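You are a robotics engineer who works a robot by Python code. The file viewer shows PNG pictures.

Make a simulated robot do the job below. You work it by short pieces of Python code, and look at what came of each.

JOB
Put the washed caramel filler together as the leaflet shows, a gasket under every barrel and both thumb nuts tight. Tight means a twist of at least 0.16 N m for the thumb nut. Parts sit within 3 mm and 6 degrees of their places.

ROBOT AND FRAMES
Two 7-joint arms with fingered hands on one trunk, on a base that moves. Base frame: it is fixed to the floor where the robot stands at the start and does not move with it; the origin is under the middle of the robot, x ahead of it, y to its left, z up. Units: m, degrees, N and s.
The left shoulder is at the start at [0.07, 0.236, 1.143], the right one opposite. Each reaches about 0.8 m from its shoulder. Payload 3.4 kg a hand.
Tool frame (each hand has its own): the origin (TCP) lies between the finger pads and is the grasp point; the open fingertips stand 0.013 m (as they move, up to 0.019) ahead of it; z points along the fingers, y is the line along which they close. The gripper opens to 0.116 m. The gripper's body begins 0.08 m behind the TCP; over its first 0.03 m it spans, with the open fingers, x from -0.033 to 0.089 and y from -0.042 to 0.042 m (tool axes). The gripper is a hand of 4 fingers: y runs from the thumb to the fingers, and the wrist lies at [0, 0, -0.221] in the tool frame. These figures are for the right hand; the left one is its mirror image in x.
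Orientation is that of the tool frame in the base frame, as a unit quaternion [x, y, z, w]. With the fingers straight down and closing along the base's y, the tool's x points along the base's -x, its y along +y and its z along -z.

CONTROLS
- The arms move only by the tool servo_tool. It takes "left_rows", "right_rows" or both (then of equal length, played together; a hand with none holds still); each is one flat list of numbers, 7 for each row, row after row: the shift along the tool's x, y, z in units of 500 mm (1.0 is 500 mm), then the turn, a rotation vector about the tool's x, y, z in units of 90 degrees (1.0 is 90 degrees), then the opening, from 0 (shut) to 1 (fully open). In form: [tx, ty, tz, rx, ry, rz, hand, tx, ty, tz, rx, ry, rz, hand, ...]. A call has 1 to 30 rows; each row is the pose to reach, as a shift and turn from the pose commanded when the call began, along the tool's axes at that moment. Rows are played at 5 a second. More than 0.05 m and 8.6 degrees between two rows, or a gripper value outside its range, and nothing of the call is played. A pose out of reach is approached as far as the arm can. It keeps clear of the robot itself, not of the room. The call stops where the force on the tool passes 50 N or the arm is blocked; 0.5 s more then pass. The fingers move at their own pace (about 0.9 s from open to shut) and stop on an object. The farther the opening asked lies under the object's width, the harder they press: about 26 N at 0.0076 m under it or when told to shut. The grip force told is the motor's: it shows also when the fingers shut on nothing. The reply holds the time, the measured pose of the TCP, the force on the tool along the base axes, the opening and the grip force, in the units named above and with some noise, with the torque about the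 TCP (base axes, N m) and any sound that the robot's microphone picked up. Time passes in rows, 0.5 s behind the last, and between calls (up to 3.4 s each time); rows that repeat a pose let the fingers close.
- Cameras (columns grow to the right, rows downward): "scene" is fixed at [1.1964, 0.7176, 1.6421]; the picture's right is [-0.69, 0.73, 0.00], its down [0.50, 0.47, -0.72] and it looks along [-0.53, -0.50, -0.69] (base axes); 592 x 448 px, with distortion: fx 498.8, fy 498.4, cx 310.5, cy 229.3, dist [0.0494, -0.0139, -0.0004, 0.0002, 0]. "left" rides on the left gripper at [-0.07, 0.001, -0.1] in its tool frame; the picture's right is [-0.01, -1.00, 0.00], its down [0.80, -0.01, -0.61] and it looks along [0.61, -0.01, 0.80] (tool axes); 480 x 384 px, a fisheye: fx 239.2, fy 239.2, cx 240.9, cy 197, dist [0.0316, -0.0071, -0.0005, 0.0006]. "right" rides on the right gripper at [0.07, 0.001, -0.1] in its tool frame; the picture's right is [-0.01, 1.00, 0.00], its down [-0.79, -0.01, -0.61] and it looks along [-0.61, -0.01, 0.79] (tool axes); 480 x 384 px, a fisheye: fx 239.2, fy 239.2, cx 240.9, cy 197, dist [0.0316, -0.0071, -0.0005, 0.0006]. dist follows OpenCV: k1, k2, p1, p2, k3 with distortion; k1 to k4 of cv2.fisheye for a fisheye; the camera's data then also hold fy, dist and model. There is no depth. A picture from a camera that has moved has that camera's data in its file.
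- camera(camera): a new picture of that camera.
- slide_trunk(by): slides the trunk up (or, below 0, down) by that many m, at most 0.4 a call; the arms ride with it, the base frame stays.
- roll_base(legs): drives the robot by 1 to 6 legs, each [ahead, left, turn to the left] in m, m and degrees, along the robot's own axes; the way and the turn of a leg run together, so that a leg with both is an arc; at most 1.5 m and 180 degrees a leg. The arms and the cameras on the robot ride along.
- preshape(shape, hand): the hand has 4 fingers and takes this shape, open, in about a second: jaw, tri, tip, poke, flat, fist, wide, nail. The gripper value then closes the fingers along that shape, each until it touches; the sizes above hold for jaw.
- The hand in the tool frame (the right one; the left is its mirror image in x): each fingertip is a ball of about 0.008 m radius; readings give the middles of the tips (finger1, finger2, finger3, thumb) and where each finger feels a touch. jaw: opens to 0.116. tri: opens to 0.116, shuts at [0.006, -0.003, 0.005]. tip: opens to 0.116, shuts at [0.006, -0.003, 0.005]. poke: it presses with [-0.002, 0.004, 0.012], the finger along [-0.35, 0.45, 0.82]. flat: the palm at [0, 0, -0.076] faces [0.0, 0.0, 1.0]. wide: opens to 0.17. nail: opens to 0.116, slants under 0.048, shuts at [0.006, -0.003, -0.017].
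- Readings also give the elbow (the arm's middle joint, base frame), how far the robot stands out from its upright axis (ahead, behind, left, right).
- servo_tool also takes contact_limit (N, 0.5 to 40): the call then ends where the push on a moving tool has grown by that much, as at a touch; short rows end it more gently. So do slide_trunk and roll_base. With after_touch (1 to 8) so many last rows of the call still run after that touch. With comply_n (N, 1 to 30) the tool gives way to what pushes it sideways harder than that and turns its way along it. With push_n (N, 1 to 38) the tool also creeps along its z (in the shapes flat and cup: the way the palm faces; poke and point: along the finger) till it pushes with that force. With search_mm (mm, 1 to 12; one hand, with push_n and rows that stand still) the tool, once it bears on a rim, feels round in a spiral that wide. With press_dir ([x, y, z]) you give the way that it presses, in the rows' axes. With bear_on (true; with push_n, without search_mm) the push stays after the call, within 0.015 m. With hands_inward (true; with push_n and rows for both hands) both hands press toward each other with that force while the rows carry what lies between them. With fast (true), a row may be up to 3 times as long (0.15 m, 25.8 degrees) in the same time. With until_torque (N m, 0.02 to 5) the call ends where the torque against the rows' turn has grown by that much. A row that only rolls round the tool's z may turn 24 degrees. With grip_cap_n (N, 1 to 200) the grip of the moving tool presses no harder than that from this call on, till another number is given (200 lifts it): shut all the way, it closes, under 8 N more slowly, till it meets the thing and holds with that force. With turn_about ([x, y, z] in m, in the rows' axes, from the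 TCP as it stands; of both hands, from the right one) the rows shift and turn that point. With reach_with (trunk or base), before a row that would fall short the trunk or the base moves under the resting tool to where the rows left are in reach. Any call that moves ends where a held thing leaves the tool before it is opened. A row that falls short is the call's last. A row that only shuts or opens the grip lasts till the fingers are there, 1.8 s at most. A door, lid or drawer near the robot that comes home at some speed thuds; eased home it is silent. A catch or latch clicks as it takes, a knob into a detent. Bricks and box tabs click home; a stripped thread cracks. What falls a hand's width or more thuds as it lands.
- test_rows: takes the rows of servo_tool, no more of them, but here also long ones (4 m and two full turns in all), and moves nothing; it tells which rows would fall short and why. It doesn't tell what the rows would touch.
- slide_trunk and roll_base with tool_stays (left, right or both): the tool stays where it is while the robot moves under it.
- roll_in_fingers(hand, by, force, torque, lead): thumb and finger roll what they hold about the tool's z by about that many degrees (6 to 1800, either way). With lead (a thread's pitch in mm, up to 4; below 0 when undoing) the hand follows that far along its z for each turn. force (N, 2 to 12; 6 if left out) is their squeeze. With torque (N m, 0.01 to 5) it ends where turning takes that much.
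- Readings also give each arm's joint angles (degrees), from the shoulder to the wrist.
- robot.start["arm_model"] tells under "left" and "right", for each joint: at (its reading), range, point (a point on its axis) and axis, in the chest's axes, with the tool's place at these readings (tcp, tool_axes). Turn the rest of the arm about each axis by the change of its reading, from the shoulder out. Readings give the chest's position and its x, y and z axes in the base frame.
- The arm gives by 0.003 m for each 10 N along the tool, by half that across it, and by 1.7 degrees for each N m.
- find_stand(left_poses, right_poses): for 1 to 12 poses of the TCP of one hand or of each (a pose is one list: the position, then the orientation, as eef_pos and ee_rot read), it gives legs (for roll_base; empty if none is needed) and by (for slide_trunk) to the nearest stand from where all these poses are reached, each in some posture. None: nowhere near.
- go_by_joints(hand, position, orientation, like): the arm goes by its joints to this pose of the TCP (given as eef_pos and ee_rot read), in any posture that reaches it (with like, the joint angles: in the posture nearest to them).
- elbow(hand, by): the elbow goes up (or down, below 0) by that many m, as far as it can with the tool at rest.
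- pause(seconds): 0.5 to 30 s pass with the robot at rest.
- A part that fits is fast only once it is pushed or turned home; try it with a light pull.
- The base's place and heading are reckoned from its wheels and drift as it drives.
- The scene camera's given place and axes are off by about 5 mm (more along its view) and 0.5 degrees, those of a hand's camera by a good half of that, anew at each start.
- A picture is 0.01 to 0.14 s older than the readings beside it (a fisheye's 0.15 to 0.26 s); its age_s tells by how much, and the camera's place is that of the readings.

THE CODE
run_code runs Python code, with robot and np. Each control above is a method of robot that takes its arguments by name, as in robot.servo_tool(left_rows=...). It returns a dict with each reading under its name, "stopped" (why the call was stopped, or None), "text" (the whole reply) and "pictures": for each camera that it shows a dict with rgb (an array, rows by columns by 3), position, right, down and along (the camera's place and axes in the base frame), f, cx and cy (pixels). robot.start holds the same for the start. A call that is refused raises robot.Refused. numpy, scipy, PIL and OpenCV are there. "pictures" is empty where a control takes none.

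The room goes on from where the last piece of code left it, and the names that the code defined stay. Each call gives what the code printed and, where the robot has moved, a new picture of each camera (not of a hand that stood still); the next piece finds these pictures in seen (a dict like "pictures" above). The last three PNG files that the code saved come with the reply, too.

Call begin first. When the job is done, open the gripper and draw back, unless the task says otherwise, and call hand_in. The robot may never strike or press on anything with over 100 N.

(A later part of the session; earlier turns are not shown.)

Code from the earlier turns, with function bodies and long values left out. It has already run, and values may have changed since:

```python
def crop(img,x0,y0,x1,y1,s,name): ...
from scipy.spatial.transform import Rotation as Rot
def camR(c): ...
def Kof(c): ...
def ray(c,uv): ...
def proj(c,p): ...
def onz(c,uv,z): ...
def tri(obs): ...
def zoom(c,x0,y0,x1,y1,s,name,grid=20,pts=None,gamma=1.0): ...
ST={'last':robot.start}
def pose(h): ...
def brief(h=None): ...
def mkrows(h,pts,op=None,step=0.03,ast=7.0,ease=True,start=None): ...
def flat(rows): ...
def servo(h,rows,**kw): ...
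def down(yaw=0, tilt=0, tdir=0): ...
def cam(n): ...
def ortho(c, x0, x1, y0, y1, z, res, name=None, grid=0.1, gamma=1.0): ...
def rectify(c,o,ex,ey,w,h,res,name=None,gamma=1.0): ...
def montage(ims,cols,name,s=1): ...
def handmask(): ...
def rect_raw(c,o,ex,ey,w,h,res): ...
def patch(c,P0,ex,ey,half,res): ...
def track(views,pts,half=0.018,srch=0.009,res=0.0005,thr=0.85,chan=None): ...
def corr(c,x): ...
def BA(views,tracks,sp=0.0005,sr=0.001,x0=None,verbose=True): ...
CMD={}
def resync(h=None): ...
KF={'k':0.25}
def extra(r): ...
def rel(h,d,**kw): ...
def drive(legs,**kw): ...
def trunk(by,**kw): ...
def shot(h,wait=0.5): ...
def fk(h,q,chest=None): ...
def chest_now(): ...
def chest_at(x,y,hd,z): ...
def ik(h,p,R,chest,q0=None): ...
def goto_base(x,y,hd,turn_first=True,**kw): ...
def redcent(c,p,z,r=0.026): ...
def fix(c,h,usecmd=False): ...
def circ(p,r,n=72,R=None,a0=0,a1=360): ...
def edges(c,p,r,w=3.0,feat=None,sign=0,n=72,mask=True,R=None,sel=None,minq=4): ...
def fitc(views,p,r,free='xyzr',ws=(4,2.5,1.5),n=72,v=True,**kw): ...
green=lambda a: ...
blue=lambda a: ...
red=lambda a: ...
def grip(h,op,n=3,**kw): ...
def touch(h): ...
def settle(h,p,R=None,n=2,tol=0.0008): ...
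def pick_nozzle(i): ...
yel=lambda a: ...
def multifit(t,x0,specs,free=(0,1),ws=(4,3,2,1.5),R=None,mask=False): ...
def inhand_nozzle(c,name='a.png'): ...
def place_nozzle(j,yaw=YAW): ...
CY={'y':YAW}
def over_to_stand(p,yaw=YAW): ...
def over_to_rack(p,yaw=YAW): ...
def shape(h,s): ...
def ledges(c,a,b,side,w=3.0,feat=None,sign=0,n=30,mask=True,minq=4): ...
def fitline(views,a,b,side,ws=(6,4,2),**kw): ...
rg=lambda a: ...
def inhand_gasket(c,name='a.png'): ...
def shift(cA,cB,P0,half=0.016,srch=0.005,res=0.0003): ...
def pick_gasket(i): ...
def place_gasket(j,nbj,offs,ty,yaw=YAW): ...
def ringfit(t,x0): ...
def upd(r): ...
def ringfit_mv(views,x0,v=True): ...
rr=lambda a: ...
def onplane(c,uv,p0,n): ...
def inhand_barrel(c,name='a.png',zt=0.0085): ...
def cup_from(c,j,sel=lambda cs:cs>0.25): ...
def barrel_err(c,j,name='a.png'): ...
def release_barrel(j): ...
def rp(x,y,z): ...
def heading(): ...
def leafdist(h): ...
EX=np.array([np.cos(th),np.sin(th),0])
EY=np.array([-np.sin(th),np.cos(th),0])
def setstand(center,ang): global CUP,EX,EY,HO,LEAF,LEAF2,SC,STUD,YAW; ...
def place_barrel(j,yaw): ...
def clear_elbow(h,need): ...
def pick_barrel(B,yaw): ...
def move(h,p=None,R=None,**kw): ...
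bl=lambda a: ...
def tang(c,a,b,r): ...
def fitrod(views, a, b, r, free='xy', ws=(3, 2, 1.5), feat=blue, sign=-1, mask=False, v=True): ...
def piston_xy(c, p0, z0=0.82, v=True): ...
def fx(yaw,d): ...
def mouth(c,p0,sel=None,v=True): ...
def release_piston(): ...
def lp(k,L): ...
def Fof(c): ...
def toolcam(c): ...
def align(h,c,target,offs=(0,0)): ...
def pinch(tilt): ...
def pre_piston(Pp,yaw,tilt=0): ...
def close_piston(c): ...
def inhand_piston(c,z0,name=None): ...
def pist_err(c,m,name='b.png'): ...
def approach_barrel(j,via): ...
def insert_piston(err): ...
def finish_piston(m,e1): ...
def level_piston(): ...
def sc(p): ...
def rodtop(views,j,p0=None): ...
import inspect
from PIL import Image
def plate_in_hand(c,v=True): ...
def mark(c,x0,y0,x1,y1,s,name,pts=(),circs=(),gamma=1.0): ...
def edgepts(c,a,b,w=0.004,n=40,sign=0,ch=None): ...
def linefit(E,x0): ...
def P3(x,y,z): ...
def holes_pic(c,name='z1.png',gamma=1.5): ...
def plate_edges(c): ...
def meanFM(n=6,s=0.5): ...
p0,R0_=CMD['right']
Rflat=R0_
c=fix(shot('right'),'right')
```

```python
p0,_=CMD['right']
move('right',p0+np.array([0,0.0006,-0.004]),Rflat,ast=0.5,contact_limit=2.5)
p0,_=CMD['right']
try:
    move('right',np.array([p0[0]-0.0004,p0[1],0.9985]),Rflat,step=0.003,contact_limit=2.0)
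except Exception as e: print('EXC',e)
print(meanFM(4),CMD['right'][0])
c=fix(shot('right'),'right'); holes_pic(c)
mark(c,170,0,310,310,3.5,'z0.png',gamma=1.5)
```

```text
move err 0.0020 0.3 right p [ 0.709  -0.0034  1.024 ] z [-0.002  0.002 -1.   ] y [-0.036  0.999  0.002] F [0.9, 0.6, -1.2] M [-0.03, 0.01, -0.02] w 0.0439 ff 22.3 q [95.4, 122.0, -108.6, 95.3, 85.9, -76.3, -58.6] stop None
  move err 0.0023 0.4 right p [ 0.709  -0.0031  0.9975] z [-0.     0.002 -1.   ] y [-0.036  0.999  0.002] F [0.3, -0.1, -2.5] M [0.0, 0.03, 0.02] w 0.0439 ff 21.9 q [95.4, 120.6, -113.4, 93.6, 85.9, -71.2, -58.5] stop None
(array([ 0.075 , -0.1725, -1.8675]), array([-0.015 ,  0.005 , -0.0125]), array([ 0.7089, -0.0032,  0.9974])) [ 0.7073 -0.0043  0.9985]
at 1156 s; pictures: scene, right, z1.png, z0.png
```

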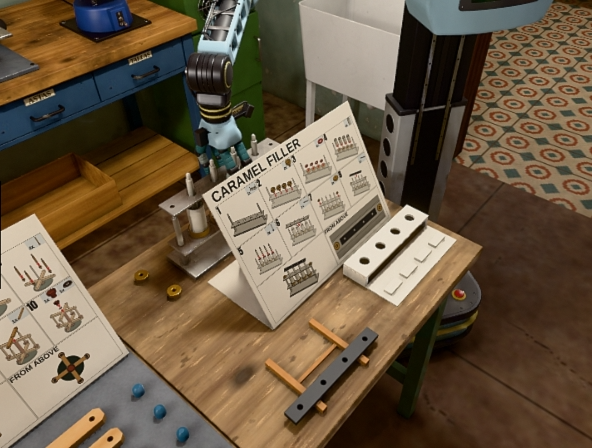

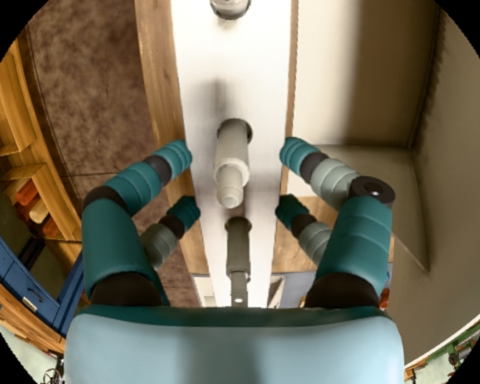

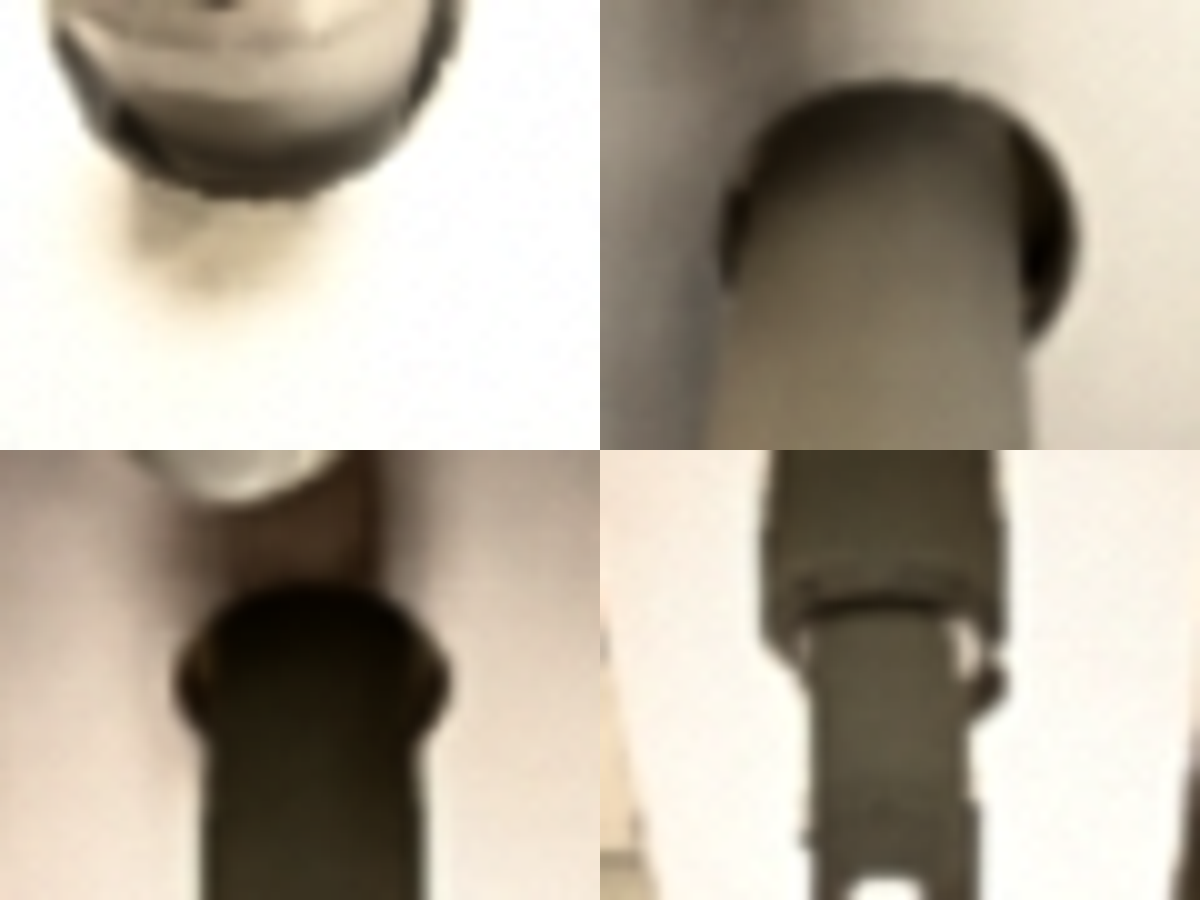

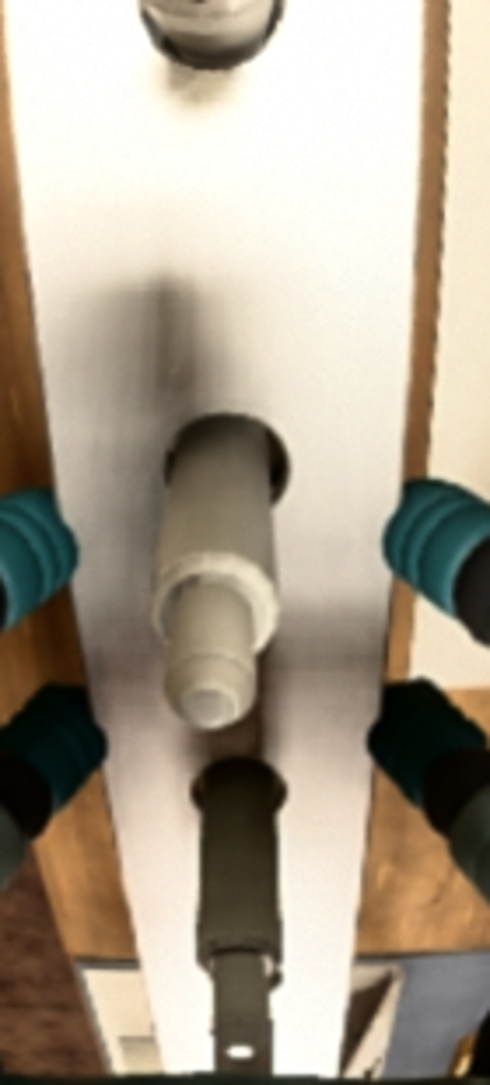

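```python
E=edgepts(c,P3(-0.12,0.068,0.821),P3(0.02,0.068,0.821),w=0.004,n=80,sign=1,ch=2)
print('leaf base',np.round(linefit(E,0.709),4))
zt=c['tp'][2]-0.002
for s in (-1,1):
    E=edgepts(c,P3(-0.095,s*0.024,zt),P3(-0.028,s*0.024,zt),w=0.003,n=60,sign=-s,ch=2)
    E2=edgepts(c,P3(0.035,s*0.024,zt),P3(0.08,s*0.024,zt),w=0.003,n=30,sign=-s,ch=2)
    print('plate edge',s,np.round(linefit(np.vstack([E,E2]),0.709),4))
try:
    rel('right',np.array([0,0,-0.018]),step=0.001,contact_limit=2.0)
except Exception as e: print('EXC',e)
print(meanFM(4),CMD['right'][0])
c=fix(shot('right'),'right'); holes_pic(c)
s=cam('scene'); mark(s,150,150,290,270,7,'z0.png')
```

```text
leaf base [ 3.2083  0.0647  0.0003 77.    ]
plate edge -1 [ 2.9769 -0.0261  0.0002 85.    ]
plate edge 1 [ 2.7205  0.021   0.0001 70.    ]
  !! stopped in row 7 (right hand): the force on the tool changed by as much as was asked; the commanded pose now lies on the row's line, as far along as the tool got []
  move err 0.0142 0.6 right p [ 0.7098 -0.0031  0.9944] z [ 0.004  0.    -1.   ] y [-0.038  0.999 -0.   ] F [-0.5, -0.3, 0.0] M [-0.03, -0.05, 0.08] w 0.044 ff 22.2 q [95.3, 120.2, -114.0, 93.3, 86.0, -70.7, -58.5] stop stopped in row 7 (right hand): the force on the tool changed by as much as was asked; the commanded pose now lies on the row's line, as far along as the tool got
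(array([-0.2675, -0.615 , -0.4575]), array([ 0.005 , -0.0425,  0.0425]), array([ 0.7098, -0.0031,  0.9944])) [ 0.7098 -0.0031  0.9944]
at 1161 s; pictures: scene, z1.png, z0.png
```

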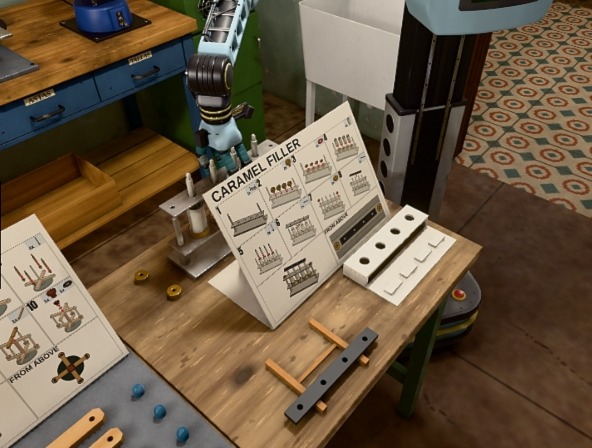

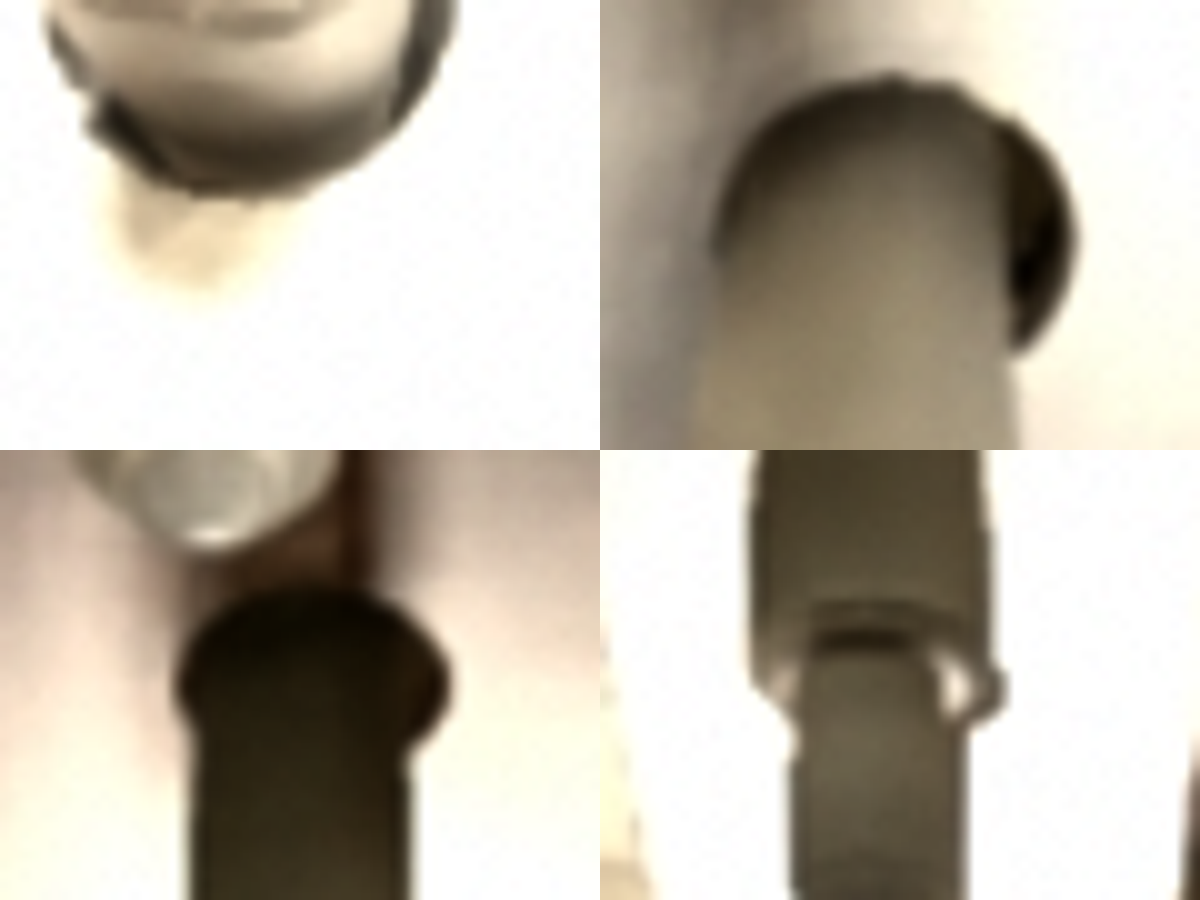

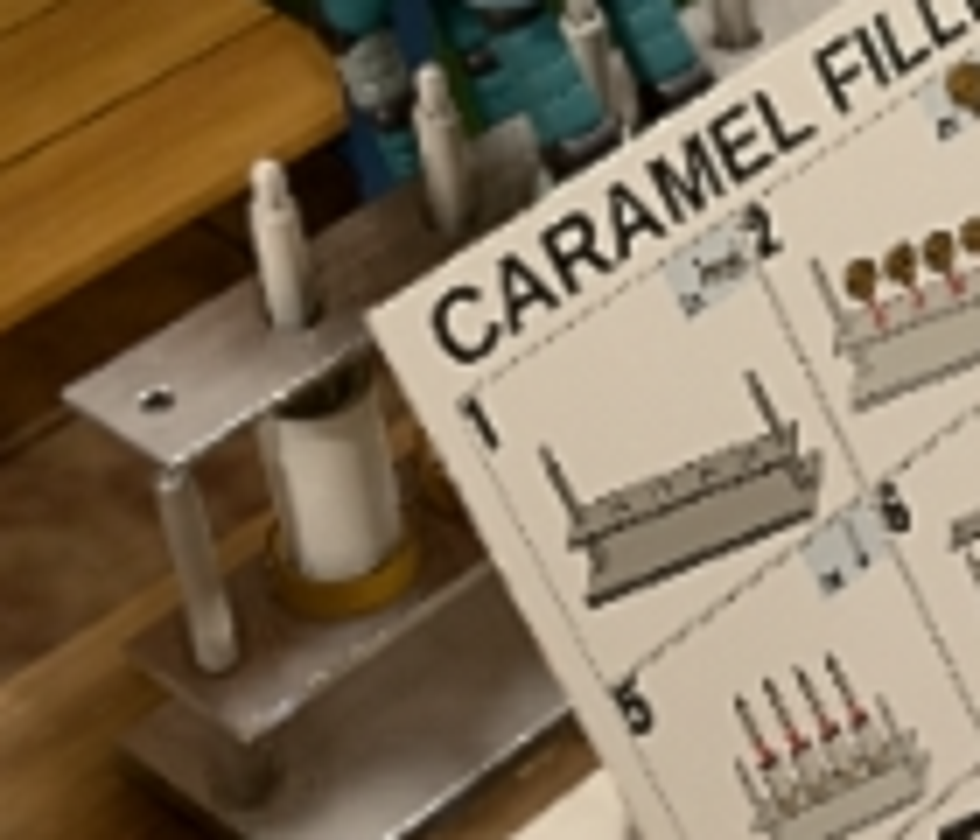

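```python
rel('right',-EX*0.0007-EY*0.0013+np.array([0,0,0.0006]),step=0.0007)
print(meanFM(3))
try:
    rel('right',np.array([0,0,-0.012]),step=0.001,contact_limit=2.5)
except Exception as e: print('EXC',e)
print(meanFM(4),CMD['right'][0])
c=fix(shot('right'),'right'); holes_pic(c)
s=cam('scene'); mark(s,150,115,290,260,7,'z0.png')
```

```text
move err 0.0013 0.3 right p [ 0.7084 -0.0054  0.9946] z [ 0.002  0.    -1.   ] y [-0.034  0.999 -0.   ] F [0.3, 0.2, -1.7] M [0.02, 0.01, 0.02] w 0.044 ff 22.2 q [95.3, 120.4, -113.8, 93.3, 86.1, -70.7, -58.7] stop None
(array([-0.1467,  0.2567, -1.8   ]), array([-0.0033,  0.0067,  0.01  ]), array([ 0.7084, -0.0053,  0.9946]))
  move err 0.0015 0.3 right p [ 0.7077 -0.0042  0.9834] z [ 0.  0. -1.] y [-0.034  0.999  0.   ] F [1.1, 0.2, -2.2] M [0.0, 0.04, 0.01] w 0.044 ff 21.9 q [95.3, 119.5, -116.2, 92.2, 86.3, -68.4, -58.7] stop None
(array([-0.02,  0.09, -1.91]), array([ 0.005 , -0.0025,  0.0175]), array([ 0.7078, -0.004 ,  0.9834])) [ 0.7092 -0.0044  0.983 ]
at 1169 s; pictures: scene, right, z1.png, z0.png
```

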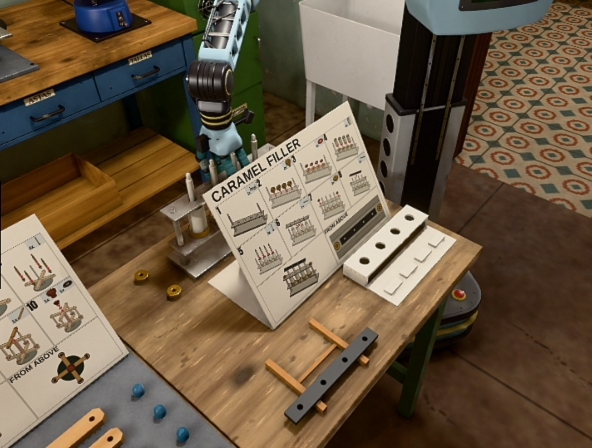

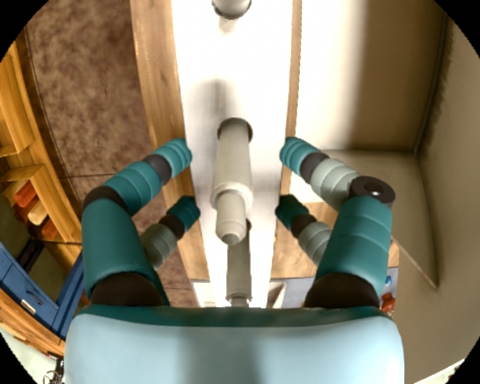

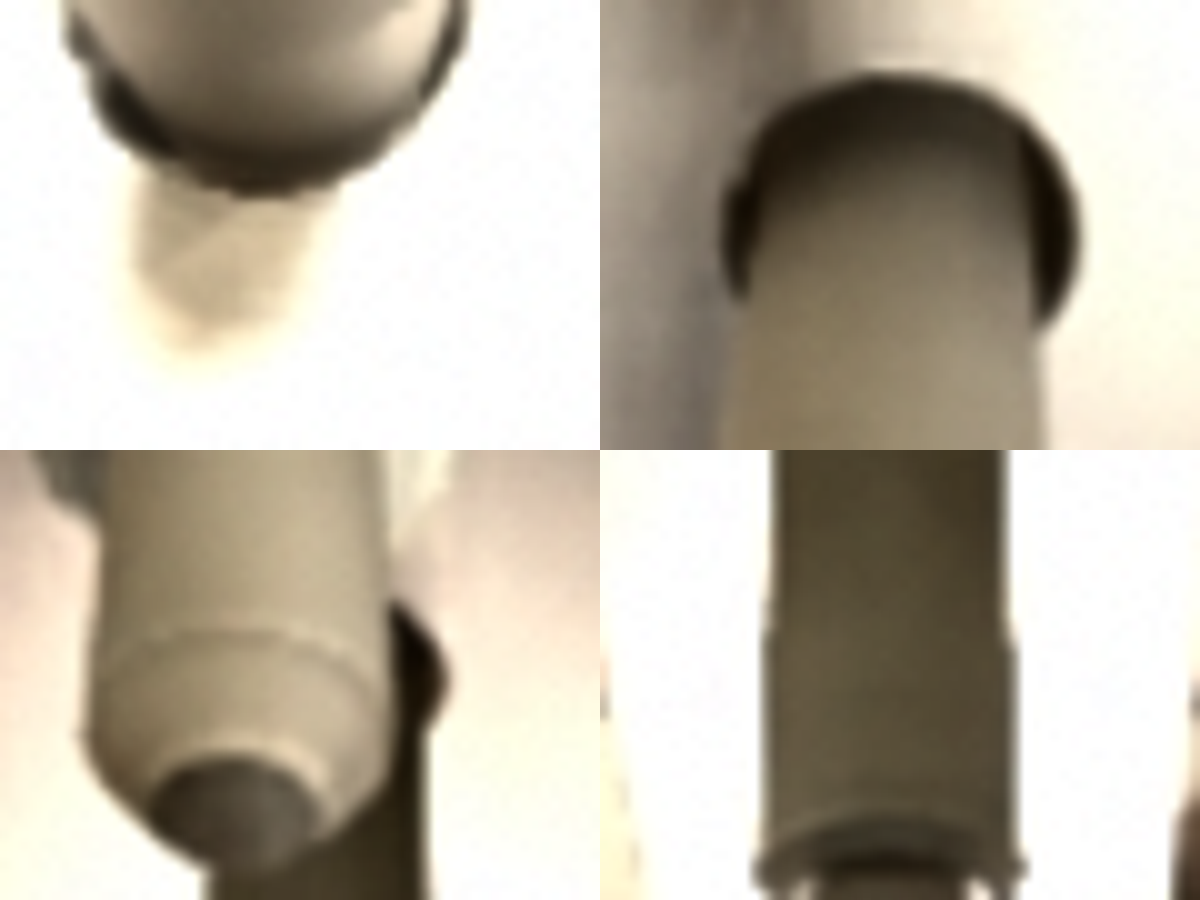

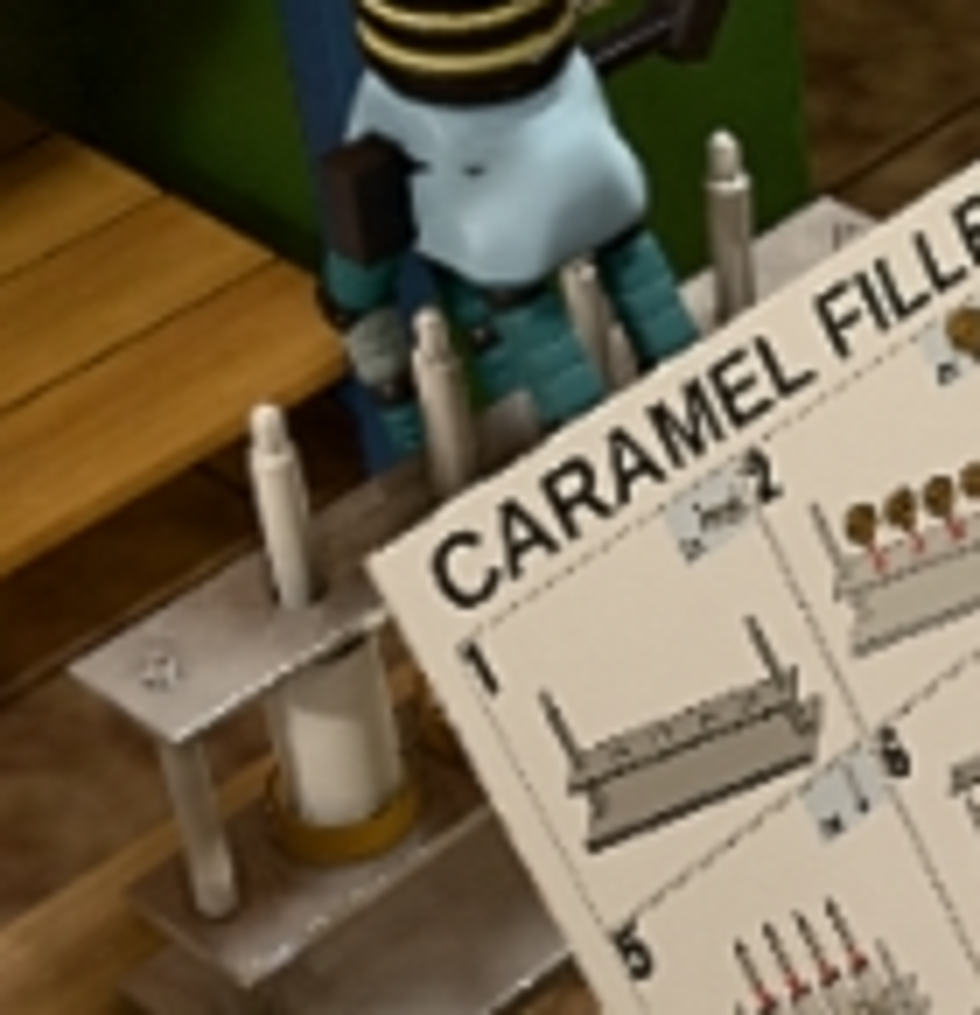

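```python
try:
    rel('right',np.array([0,0,-0.016]),step=0.001,contact_limit=3.0)
except Exception as e: print('EXC',e)
print(meanFM(4),CMD['right'][0]); print(touch('right'), {k:v for k,v in ST['last'].items() if 'palm' in k})
c=fix(shot('right'),'right')
s=cam('scene'); mark(s,150,115,290,260,7,'z0.png')
```

```text
!! stopped in row 15 (right hand): the force on the tool changed by as much as was asked; the commanded pose now lies on the row's line, as far along as the tool got []
  move err 0.0069 0.3 right p [ 0.7083 -0.0048  0.9738] z [ 0.    -0.002 -1.   ] y [-0.034  0.999 -0.002] F [-0.3, -0.7, -1.7] M [0.04, 0.0, 0.02] w 0.0396 ff 21.5 q [95.3, 118.5, -118.1, 91.1, 86.8, -66.6, -58.9] stop stopped in row 15 (right hand): the force on the tool changed by as much as was asked; the commanded pose now lies on the row's line, as far along as the tool got
(array([ 0.0975, -0.5875, -0.195 ]), array([-0.02  ,  0.005 ,  0.0075]), array([ 0.7082, -0.0045,  0.9738])) [ 0.7083 -0.0048  0.9738]
{'right_touch': [[0.0191, 0.0243, 0.0035], [-0.0188, 0.0238, 0.0034], [-0.0187, -0.0238, 0.0035], [0.0193, -0.0241, 0.003]]} {}
at 1175 s; pictures: scene, right, z0.png
```

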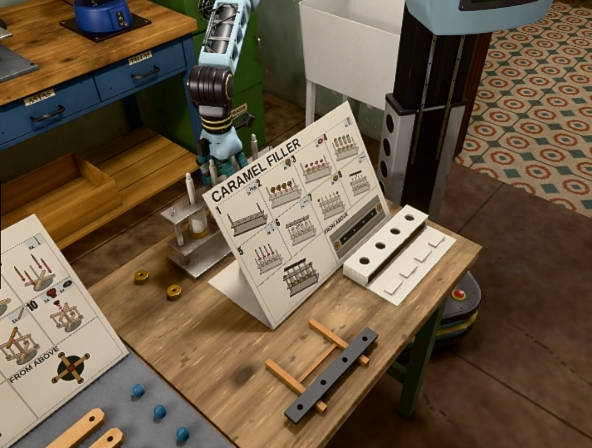

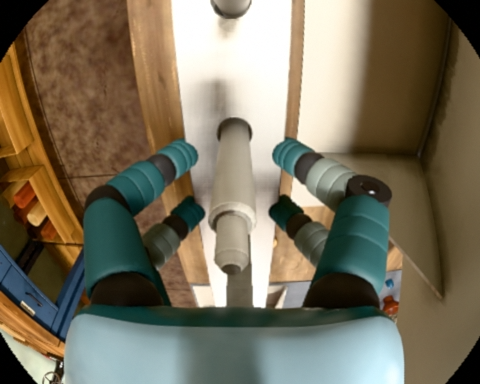

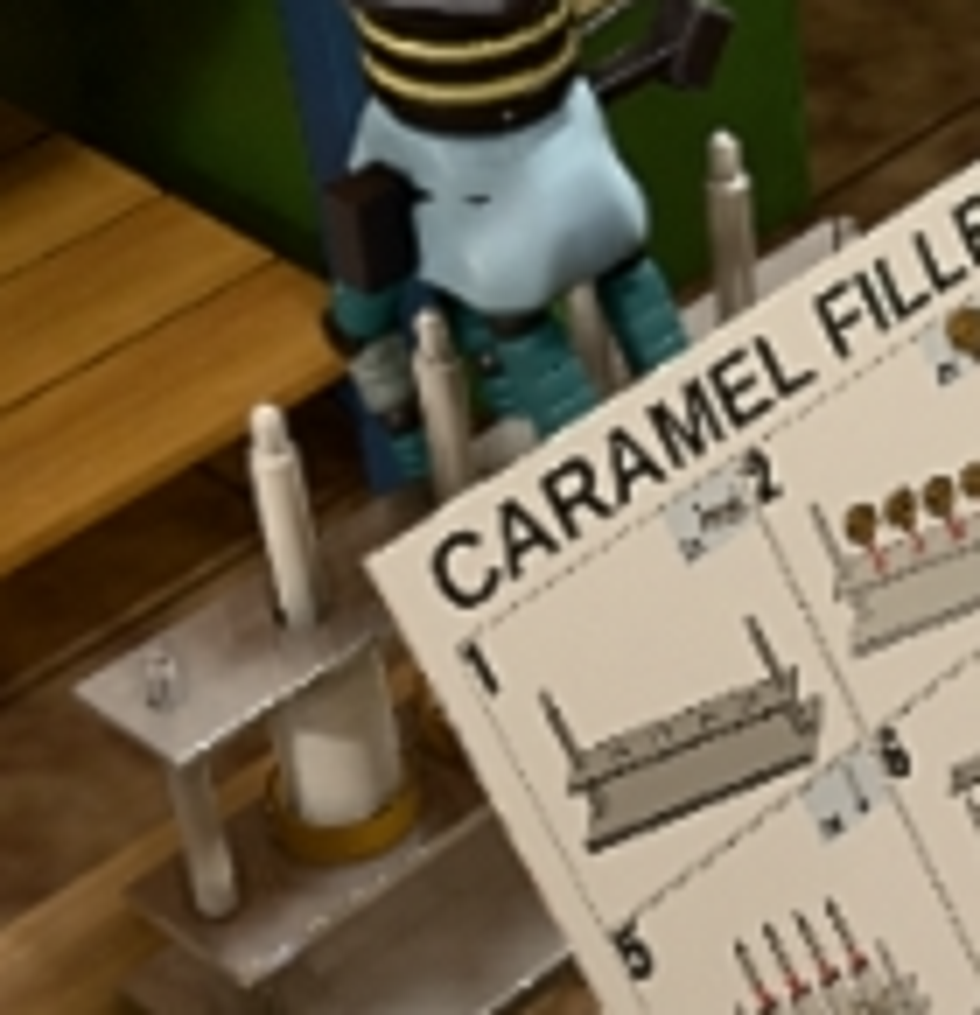

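```python
grip('right',0.55,n=5)
brief('right'); print(touch('right'))
rel('right',np.array([0,0,0.10]),step=0.01,contact_limit=4)
KF['k']=0.3
p=P3(-0.02,-0.09,1.075)
move('right',p,down(25),op=1.0,step=0.02)
c=fix(shot('right'),'right'); VT=[c]
Image.fromarray(c['rgb']).resize((1200,960),Image.LANCZOS).save('z1.png')
s=cam('scene'); mark(s,150,115,290,260,7,'z0.png')
```

```text
right p [ 0.7081 -0.0044  0.9739] z [ 0.  0. -1.] y [-0.034  0.999  0.   ] F [0.1, -0.3, 0.8] M [-0.04, 0.02, -0.03] w 0.0638 ff 0.0 q [95.3, 118.5, -118.1, 91.2, 86.7, -66.6, -58.8] stop None
{}
  move err 0.0017 0.2 right p [ 0.7068 -0.005   1.0731] z [ 0.002  0.    -1.   ] y [-0.034  0.999 -0.   ] F [0.2, -0.1, -0.2] M [-0.01, -0.02, -0.01] w 0.0638 ff 0.0 q [94.9, 124.1, -100.6, 97.7, 86.4, -83.7, -58.7] stop None
  move err 0.0018 0.4 right p [ 0.6937 -0.0964  1.0746] z [-0.001  0.006 -1.   ] y [-0.425  0.905  0.006] F [-0.2, -0.2, 1.0] M [-0.03, -0.01, 0.02] w 0.115 ff 0.0 q [94.9, 133.7, -99.7, 92.9, 86.6, -83.9, -96.2] stop None
at 1184 s; pictures: scene, right, z1.png, z0.png
```

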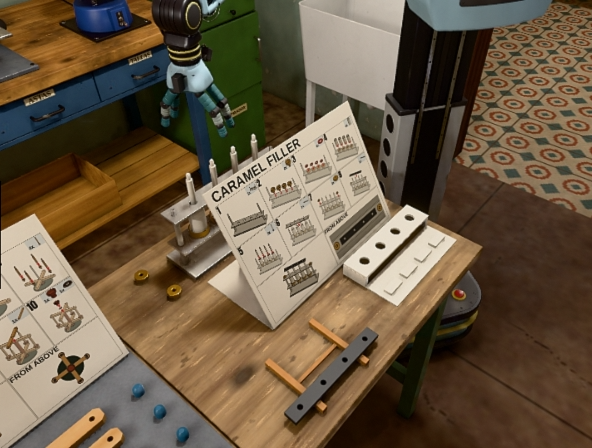

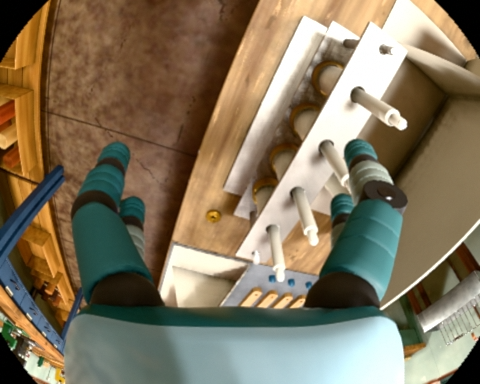

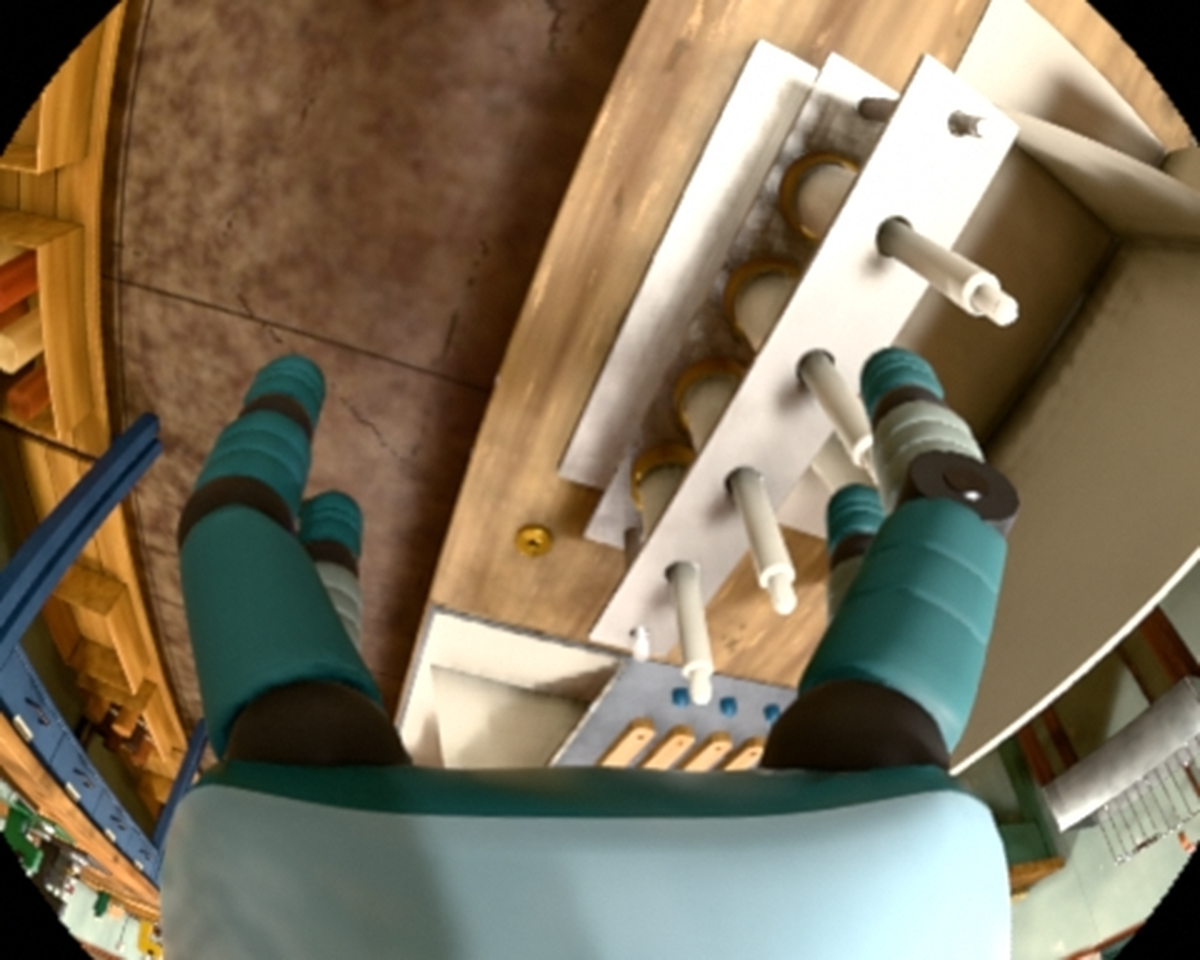

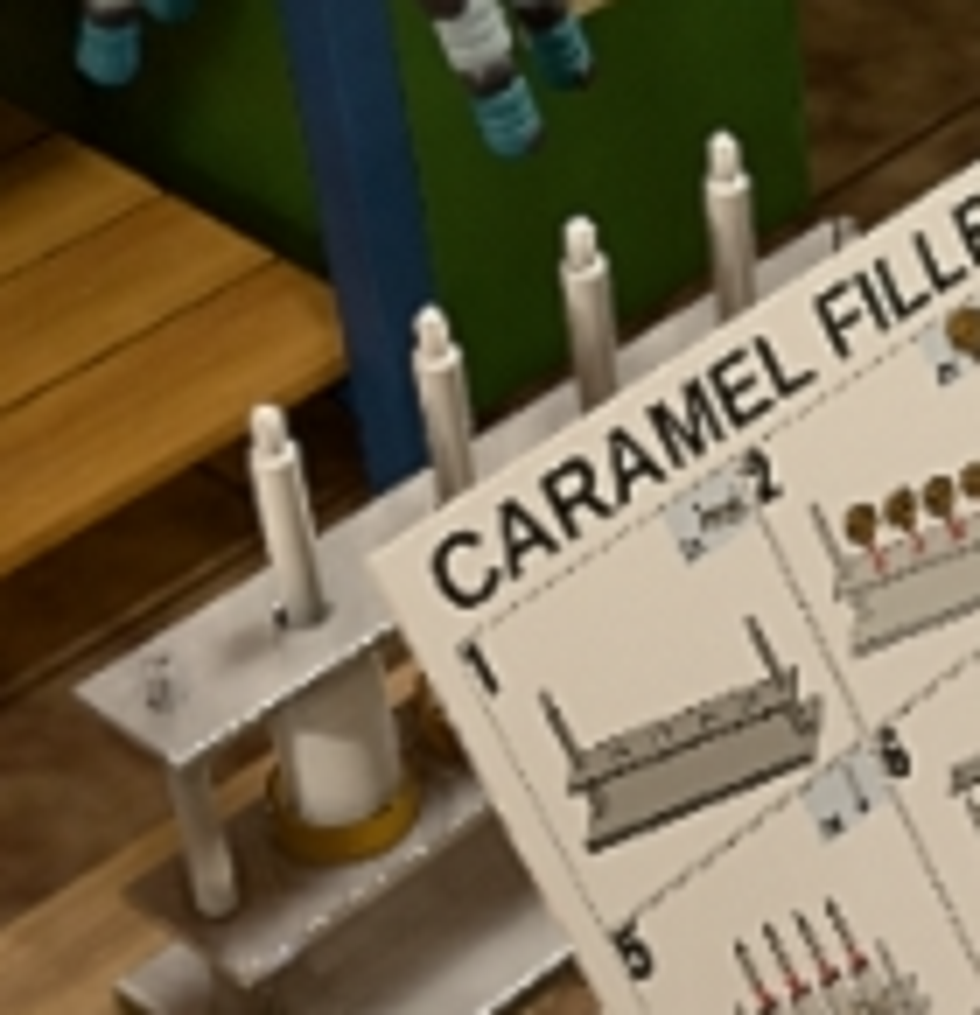

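```python
move('right',np.array([0.66,-0.09,1.22]),down(25),step=0.03)
hd=heading(); print(hd)
pp=rp(0.40,-0.22,1.22); print(pp)
move('right',np.array(pp),down(hd),step=0.03,op=1.0)
CY['y']=hd
print(ST['last']['stands out'], ST['last']['left_eef_pos'], ST['last']['right_elbow'])
goto_base(0.0,0.05,94)
goto_base(0.04,-0.49,94)
```

```text
move err 0.0009 0.4 right p [ 0.6602 -0.0905  1.2193] z [-0.001  0.006 -1.   ] y [-0.424  0.906  0.006] F [0.3, -0.1, 0.2] M [0.01, 0.0, 0.02] w 0.115 ff 0.0 q [88.8, 138.0, -73.5, 100.3, 94.1, -105.2, -92.7] stop None
59.6
[0.445  0.3754 1.22  ]
  move err 0.0012 0.3 right p [0.4447 0.3759 1.219 ] z [ 0.  0. -1.] y [-0.86  0.51  0.  ] F [-1.5, -0.1, 0.5] M [0.01, -0.01, 0.04] w 0.115 ff 0.1 q [85.6, 59.3, -66.9, 121.0, 98.0, -107.6, -27.7] stop None
[0.454, 0.263, 0.551, 0.528] [0.0326, 0.5773, 1.1994] [0.5713, 0.1115, 1.3423]
base [0.0075, 0.0536, 94.5] None [0.455, 0.263, 0.55, 0.529]
base [0.0416, -0.5003, 93.9] None [0.457, 0.263, 0.551, 0.528]
at 1198 s; pictures: scene, right, left
```

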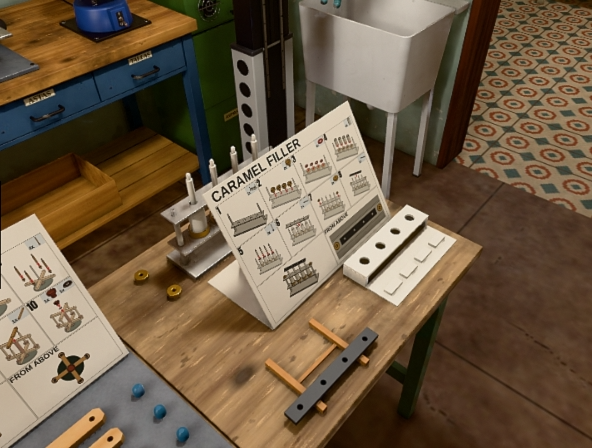

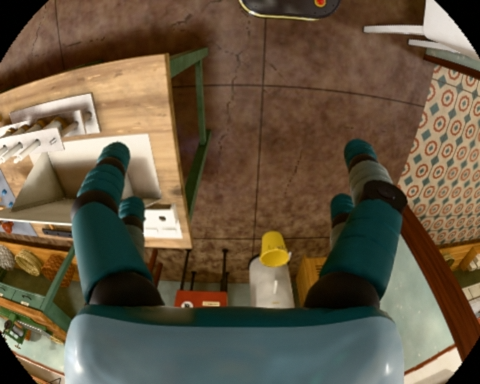

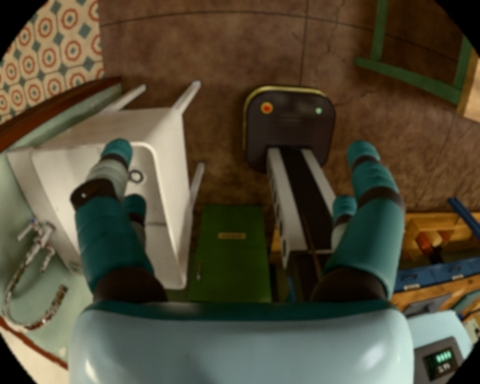

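```python
goto_base(0.55,-0.46,94)
print(ST['last']['robot x, y, heading'], ST['last']['chest position']); brief('right')
resync('right') if 'h' in str(inspect.signature(resync)) else resync()
c=fix(shot('right'),'right')
ortho(c,0.45,1.15,-0.2,0.2,0.83,0.0007,'z1.png',grid=0.05)
```

```text
base [0.5392, -0.4565, 93.6] None [0.454, 0.263, 0.55, 0.529]
[0.5392, -0.4565, 93.6] [0.5415, -0.4538, 1.3467]
right p [ 0.7312 -0.0485  1.2202] z [-0.     0.003 -1.   ] y [-0.998 -0.069 -0.   ] F [-0.3, 0.4, -0.3] M [0.01, 0.02, -0.04] w 0.115 ff 0.0 q [85.6, 59.3, -66.8, 121.0, 98.0, -107.6, -27.7] stop None
at 1202 s; pictures: scene, right, left, z1.png
```

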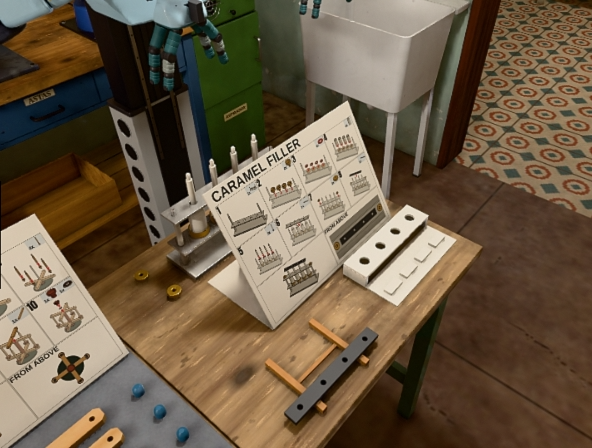

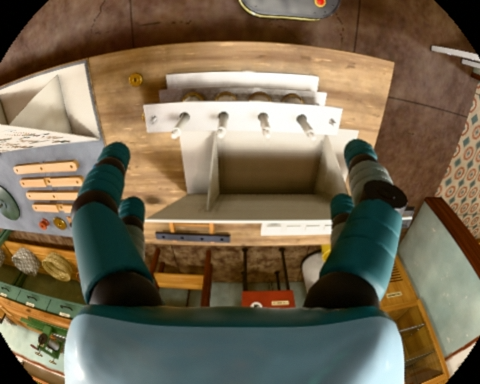

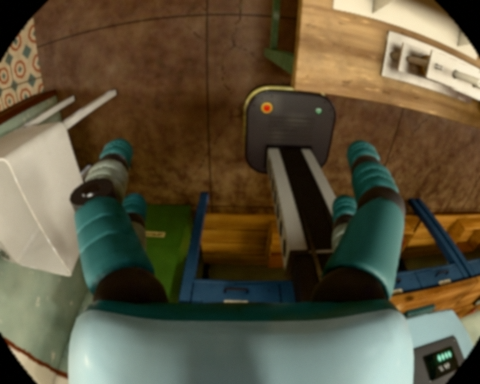

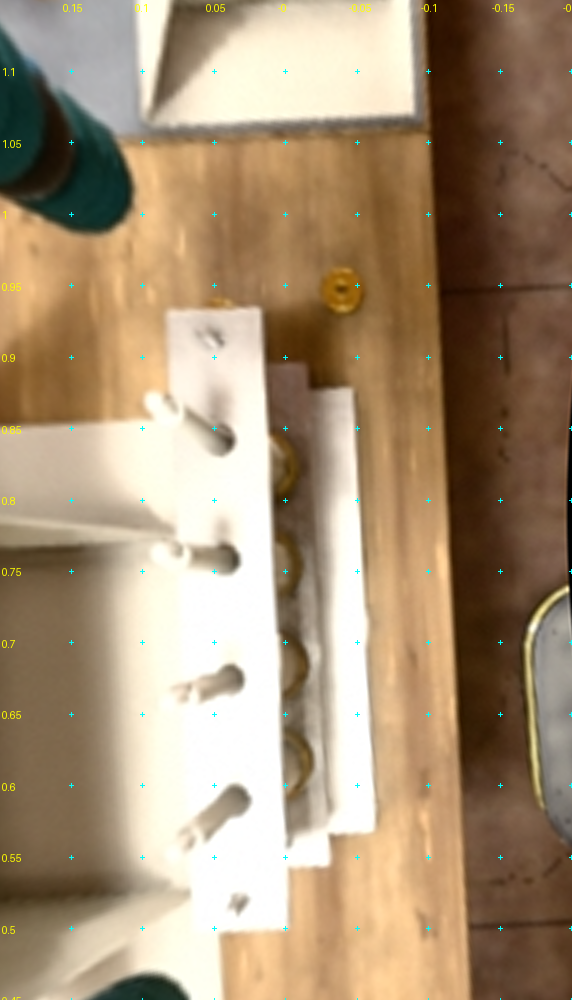

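```python
setstand(np.array([0.722,-0.009,0]),2.5)
Rv=down(93,30,93); print(Rv.apply([0,0,1]),Rv.apply([1,0,0]))
ch=chest_now()
for p in ([0.73,-0.085,1.1],[0.73,-0.085,0.95]):
    q,e,J=ik('right',np.array(p),Rv,ch); print(q,e,J[3])
```

```text
[-0.0262  0.4993 -0.866 ] [ 0.0453 -0.8648 -0.5   ]
[   2.436    22.2519  -14.1577  143.       13.99   -114.      -61.226 ] 45.58457480837548 [ 0.8672 -0.3257  1.0921]
[  51.4606   67.9495 -101.0411  135.6979   12.1998  -67.409     0.0328] 0.0012410467988180642 [ 1.009  -0.2577  1.2621]
at 1202 s; pictures: none, as the robot has not moved
```

```python
move('right',np.array([0.73,-0.105,1.12]),down(93),step=0.03)
move('right',np.array([0.73,-0.105,0.93]),down(93),step=0.02,contact_limit=4)
move('right',np.array([0.73,-0.10,0.915]),down(93,18,93),step=0.02,contact_limit=4)
c=fix(shot('right'),'right'); VT=[c]
Image.fromarray(c['rgb']).resize((1440,1152),Image.LANCZOS).save('z1.png')
```

```text
move err 0.0029 0.3 right p [ 0.7282 -0.1064  1.1182] z [-0.001 -0.001 -1.   ] y [-0.999 -0.048  0.001] F [0.4, 0.7, 0.8] M [0.03, -0.01, 0.03] w 0.115 ff 0.0 q [72.4, 68.2, -73.1, 137.0, 85.9, -94.9, -21.3] stop None
  move err 0.0021 0.3 right p [ 0.7314 -0.1066  0.9298] z [-0.001 -0.001 -1.   ] y [-0.999 -0.048  0.001] F [0.0, 1.1, 0.2] M [0.02, -0.02, 0.01] w 0.115 ff 0.2 q [54.3, 61.8, -90.3, 122.4, 57.8, -73.0, -23.5] stop None
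  move err 0.0012 0.5 right p [ 0.7307 -0.0993  0.9157] z [-0.02   0.307 -0.952] y [-0.998 -0.06   0.002] F [-0.3, -0.1, -0.4] M [-0.03, 0.02, 0.02] w 0.115 ff 0.0 q [47.1, 65.3, -94.3, 129.4, 27.7, -66.1, -9.7] stop None
at 1215 s; pictures: scene, right, z1.png
```

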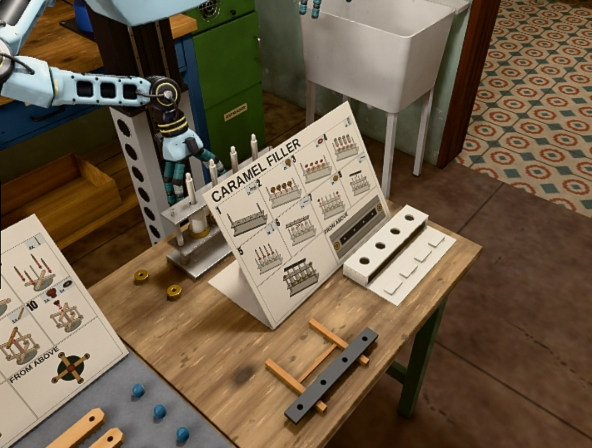

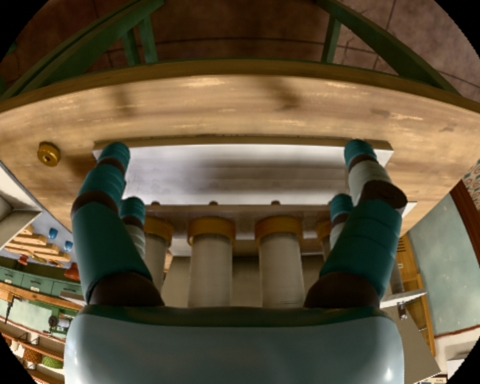

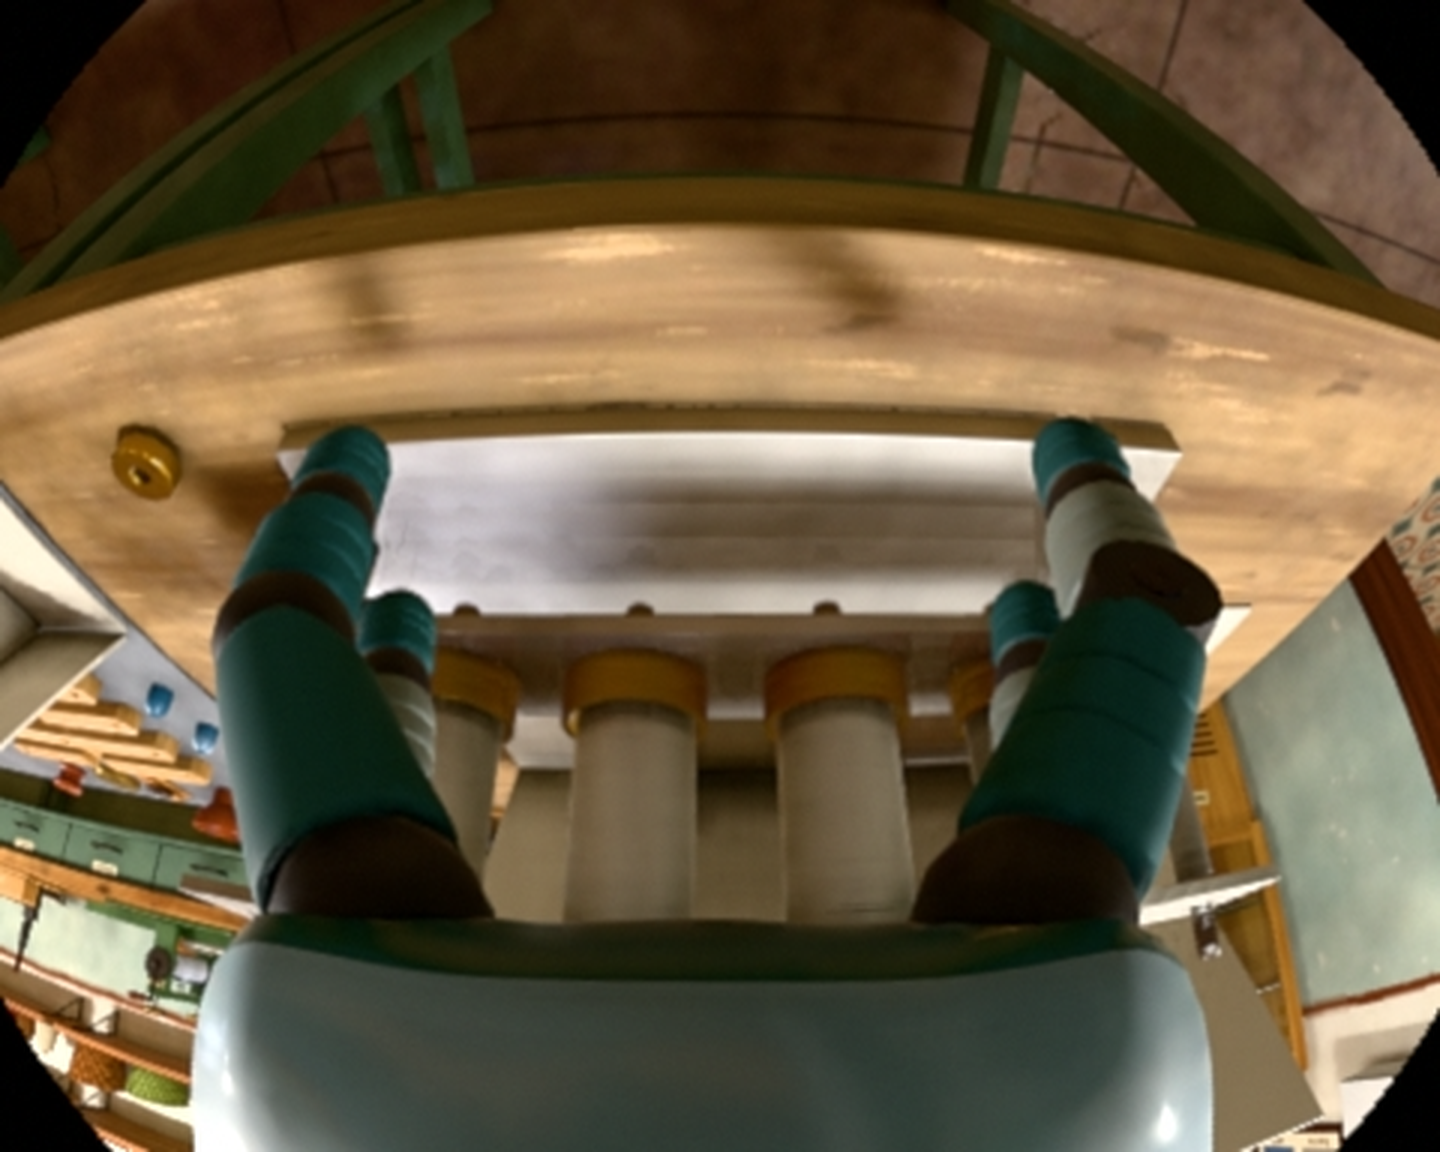

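```python
Rv=down(93,40,93); ch=chest_now()
q,e,J=ik('right',np.array([0.72,-0.095,0.945]),Rv,ch); print(q,e,J[3])
move('right',np.array([0.72,-0.097,0.945]),Rv,step=0.02,contact_limit=4)
c=fix(shot('right'),'right'); VT.append(c); print(c['position'])
Image.fromarray(c['rgb'][::-1,::-1]).resize((1440,1152),Image.LANCZOS).save('z1.png')
```

```text
[  41.8633   66.0124 -101.6026  135.9696   -9.1382  -70.9467    8.3935] 0.00042846852813791317 [ 1.0036 -0.2691  1.2399]
  move err 0.0009 0.3 right p [ 0.7207 -0.0965  0.9453] z [-0.029  0.64  -0.768] y [-0.999 -0.049 -0.003] F [-0.3, 0.6, -0.7] M [0.01, 0.0, 0.02] w 0.115 ff 0.1 q [37.8, 66.3, -97.8, 136.6, -9.8, -71.4, 7.1] stop None
[ 0.7241 -0.2185  0.9778]
at 1217 s; pictures: scene, right, z1.png
```

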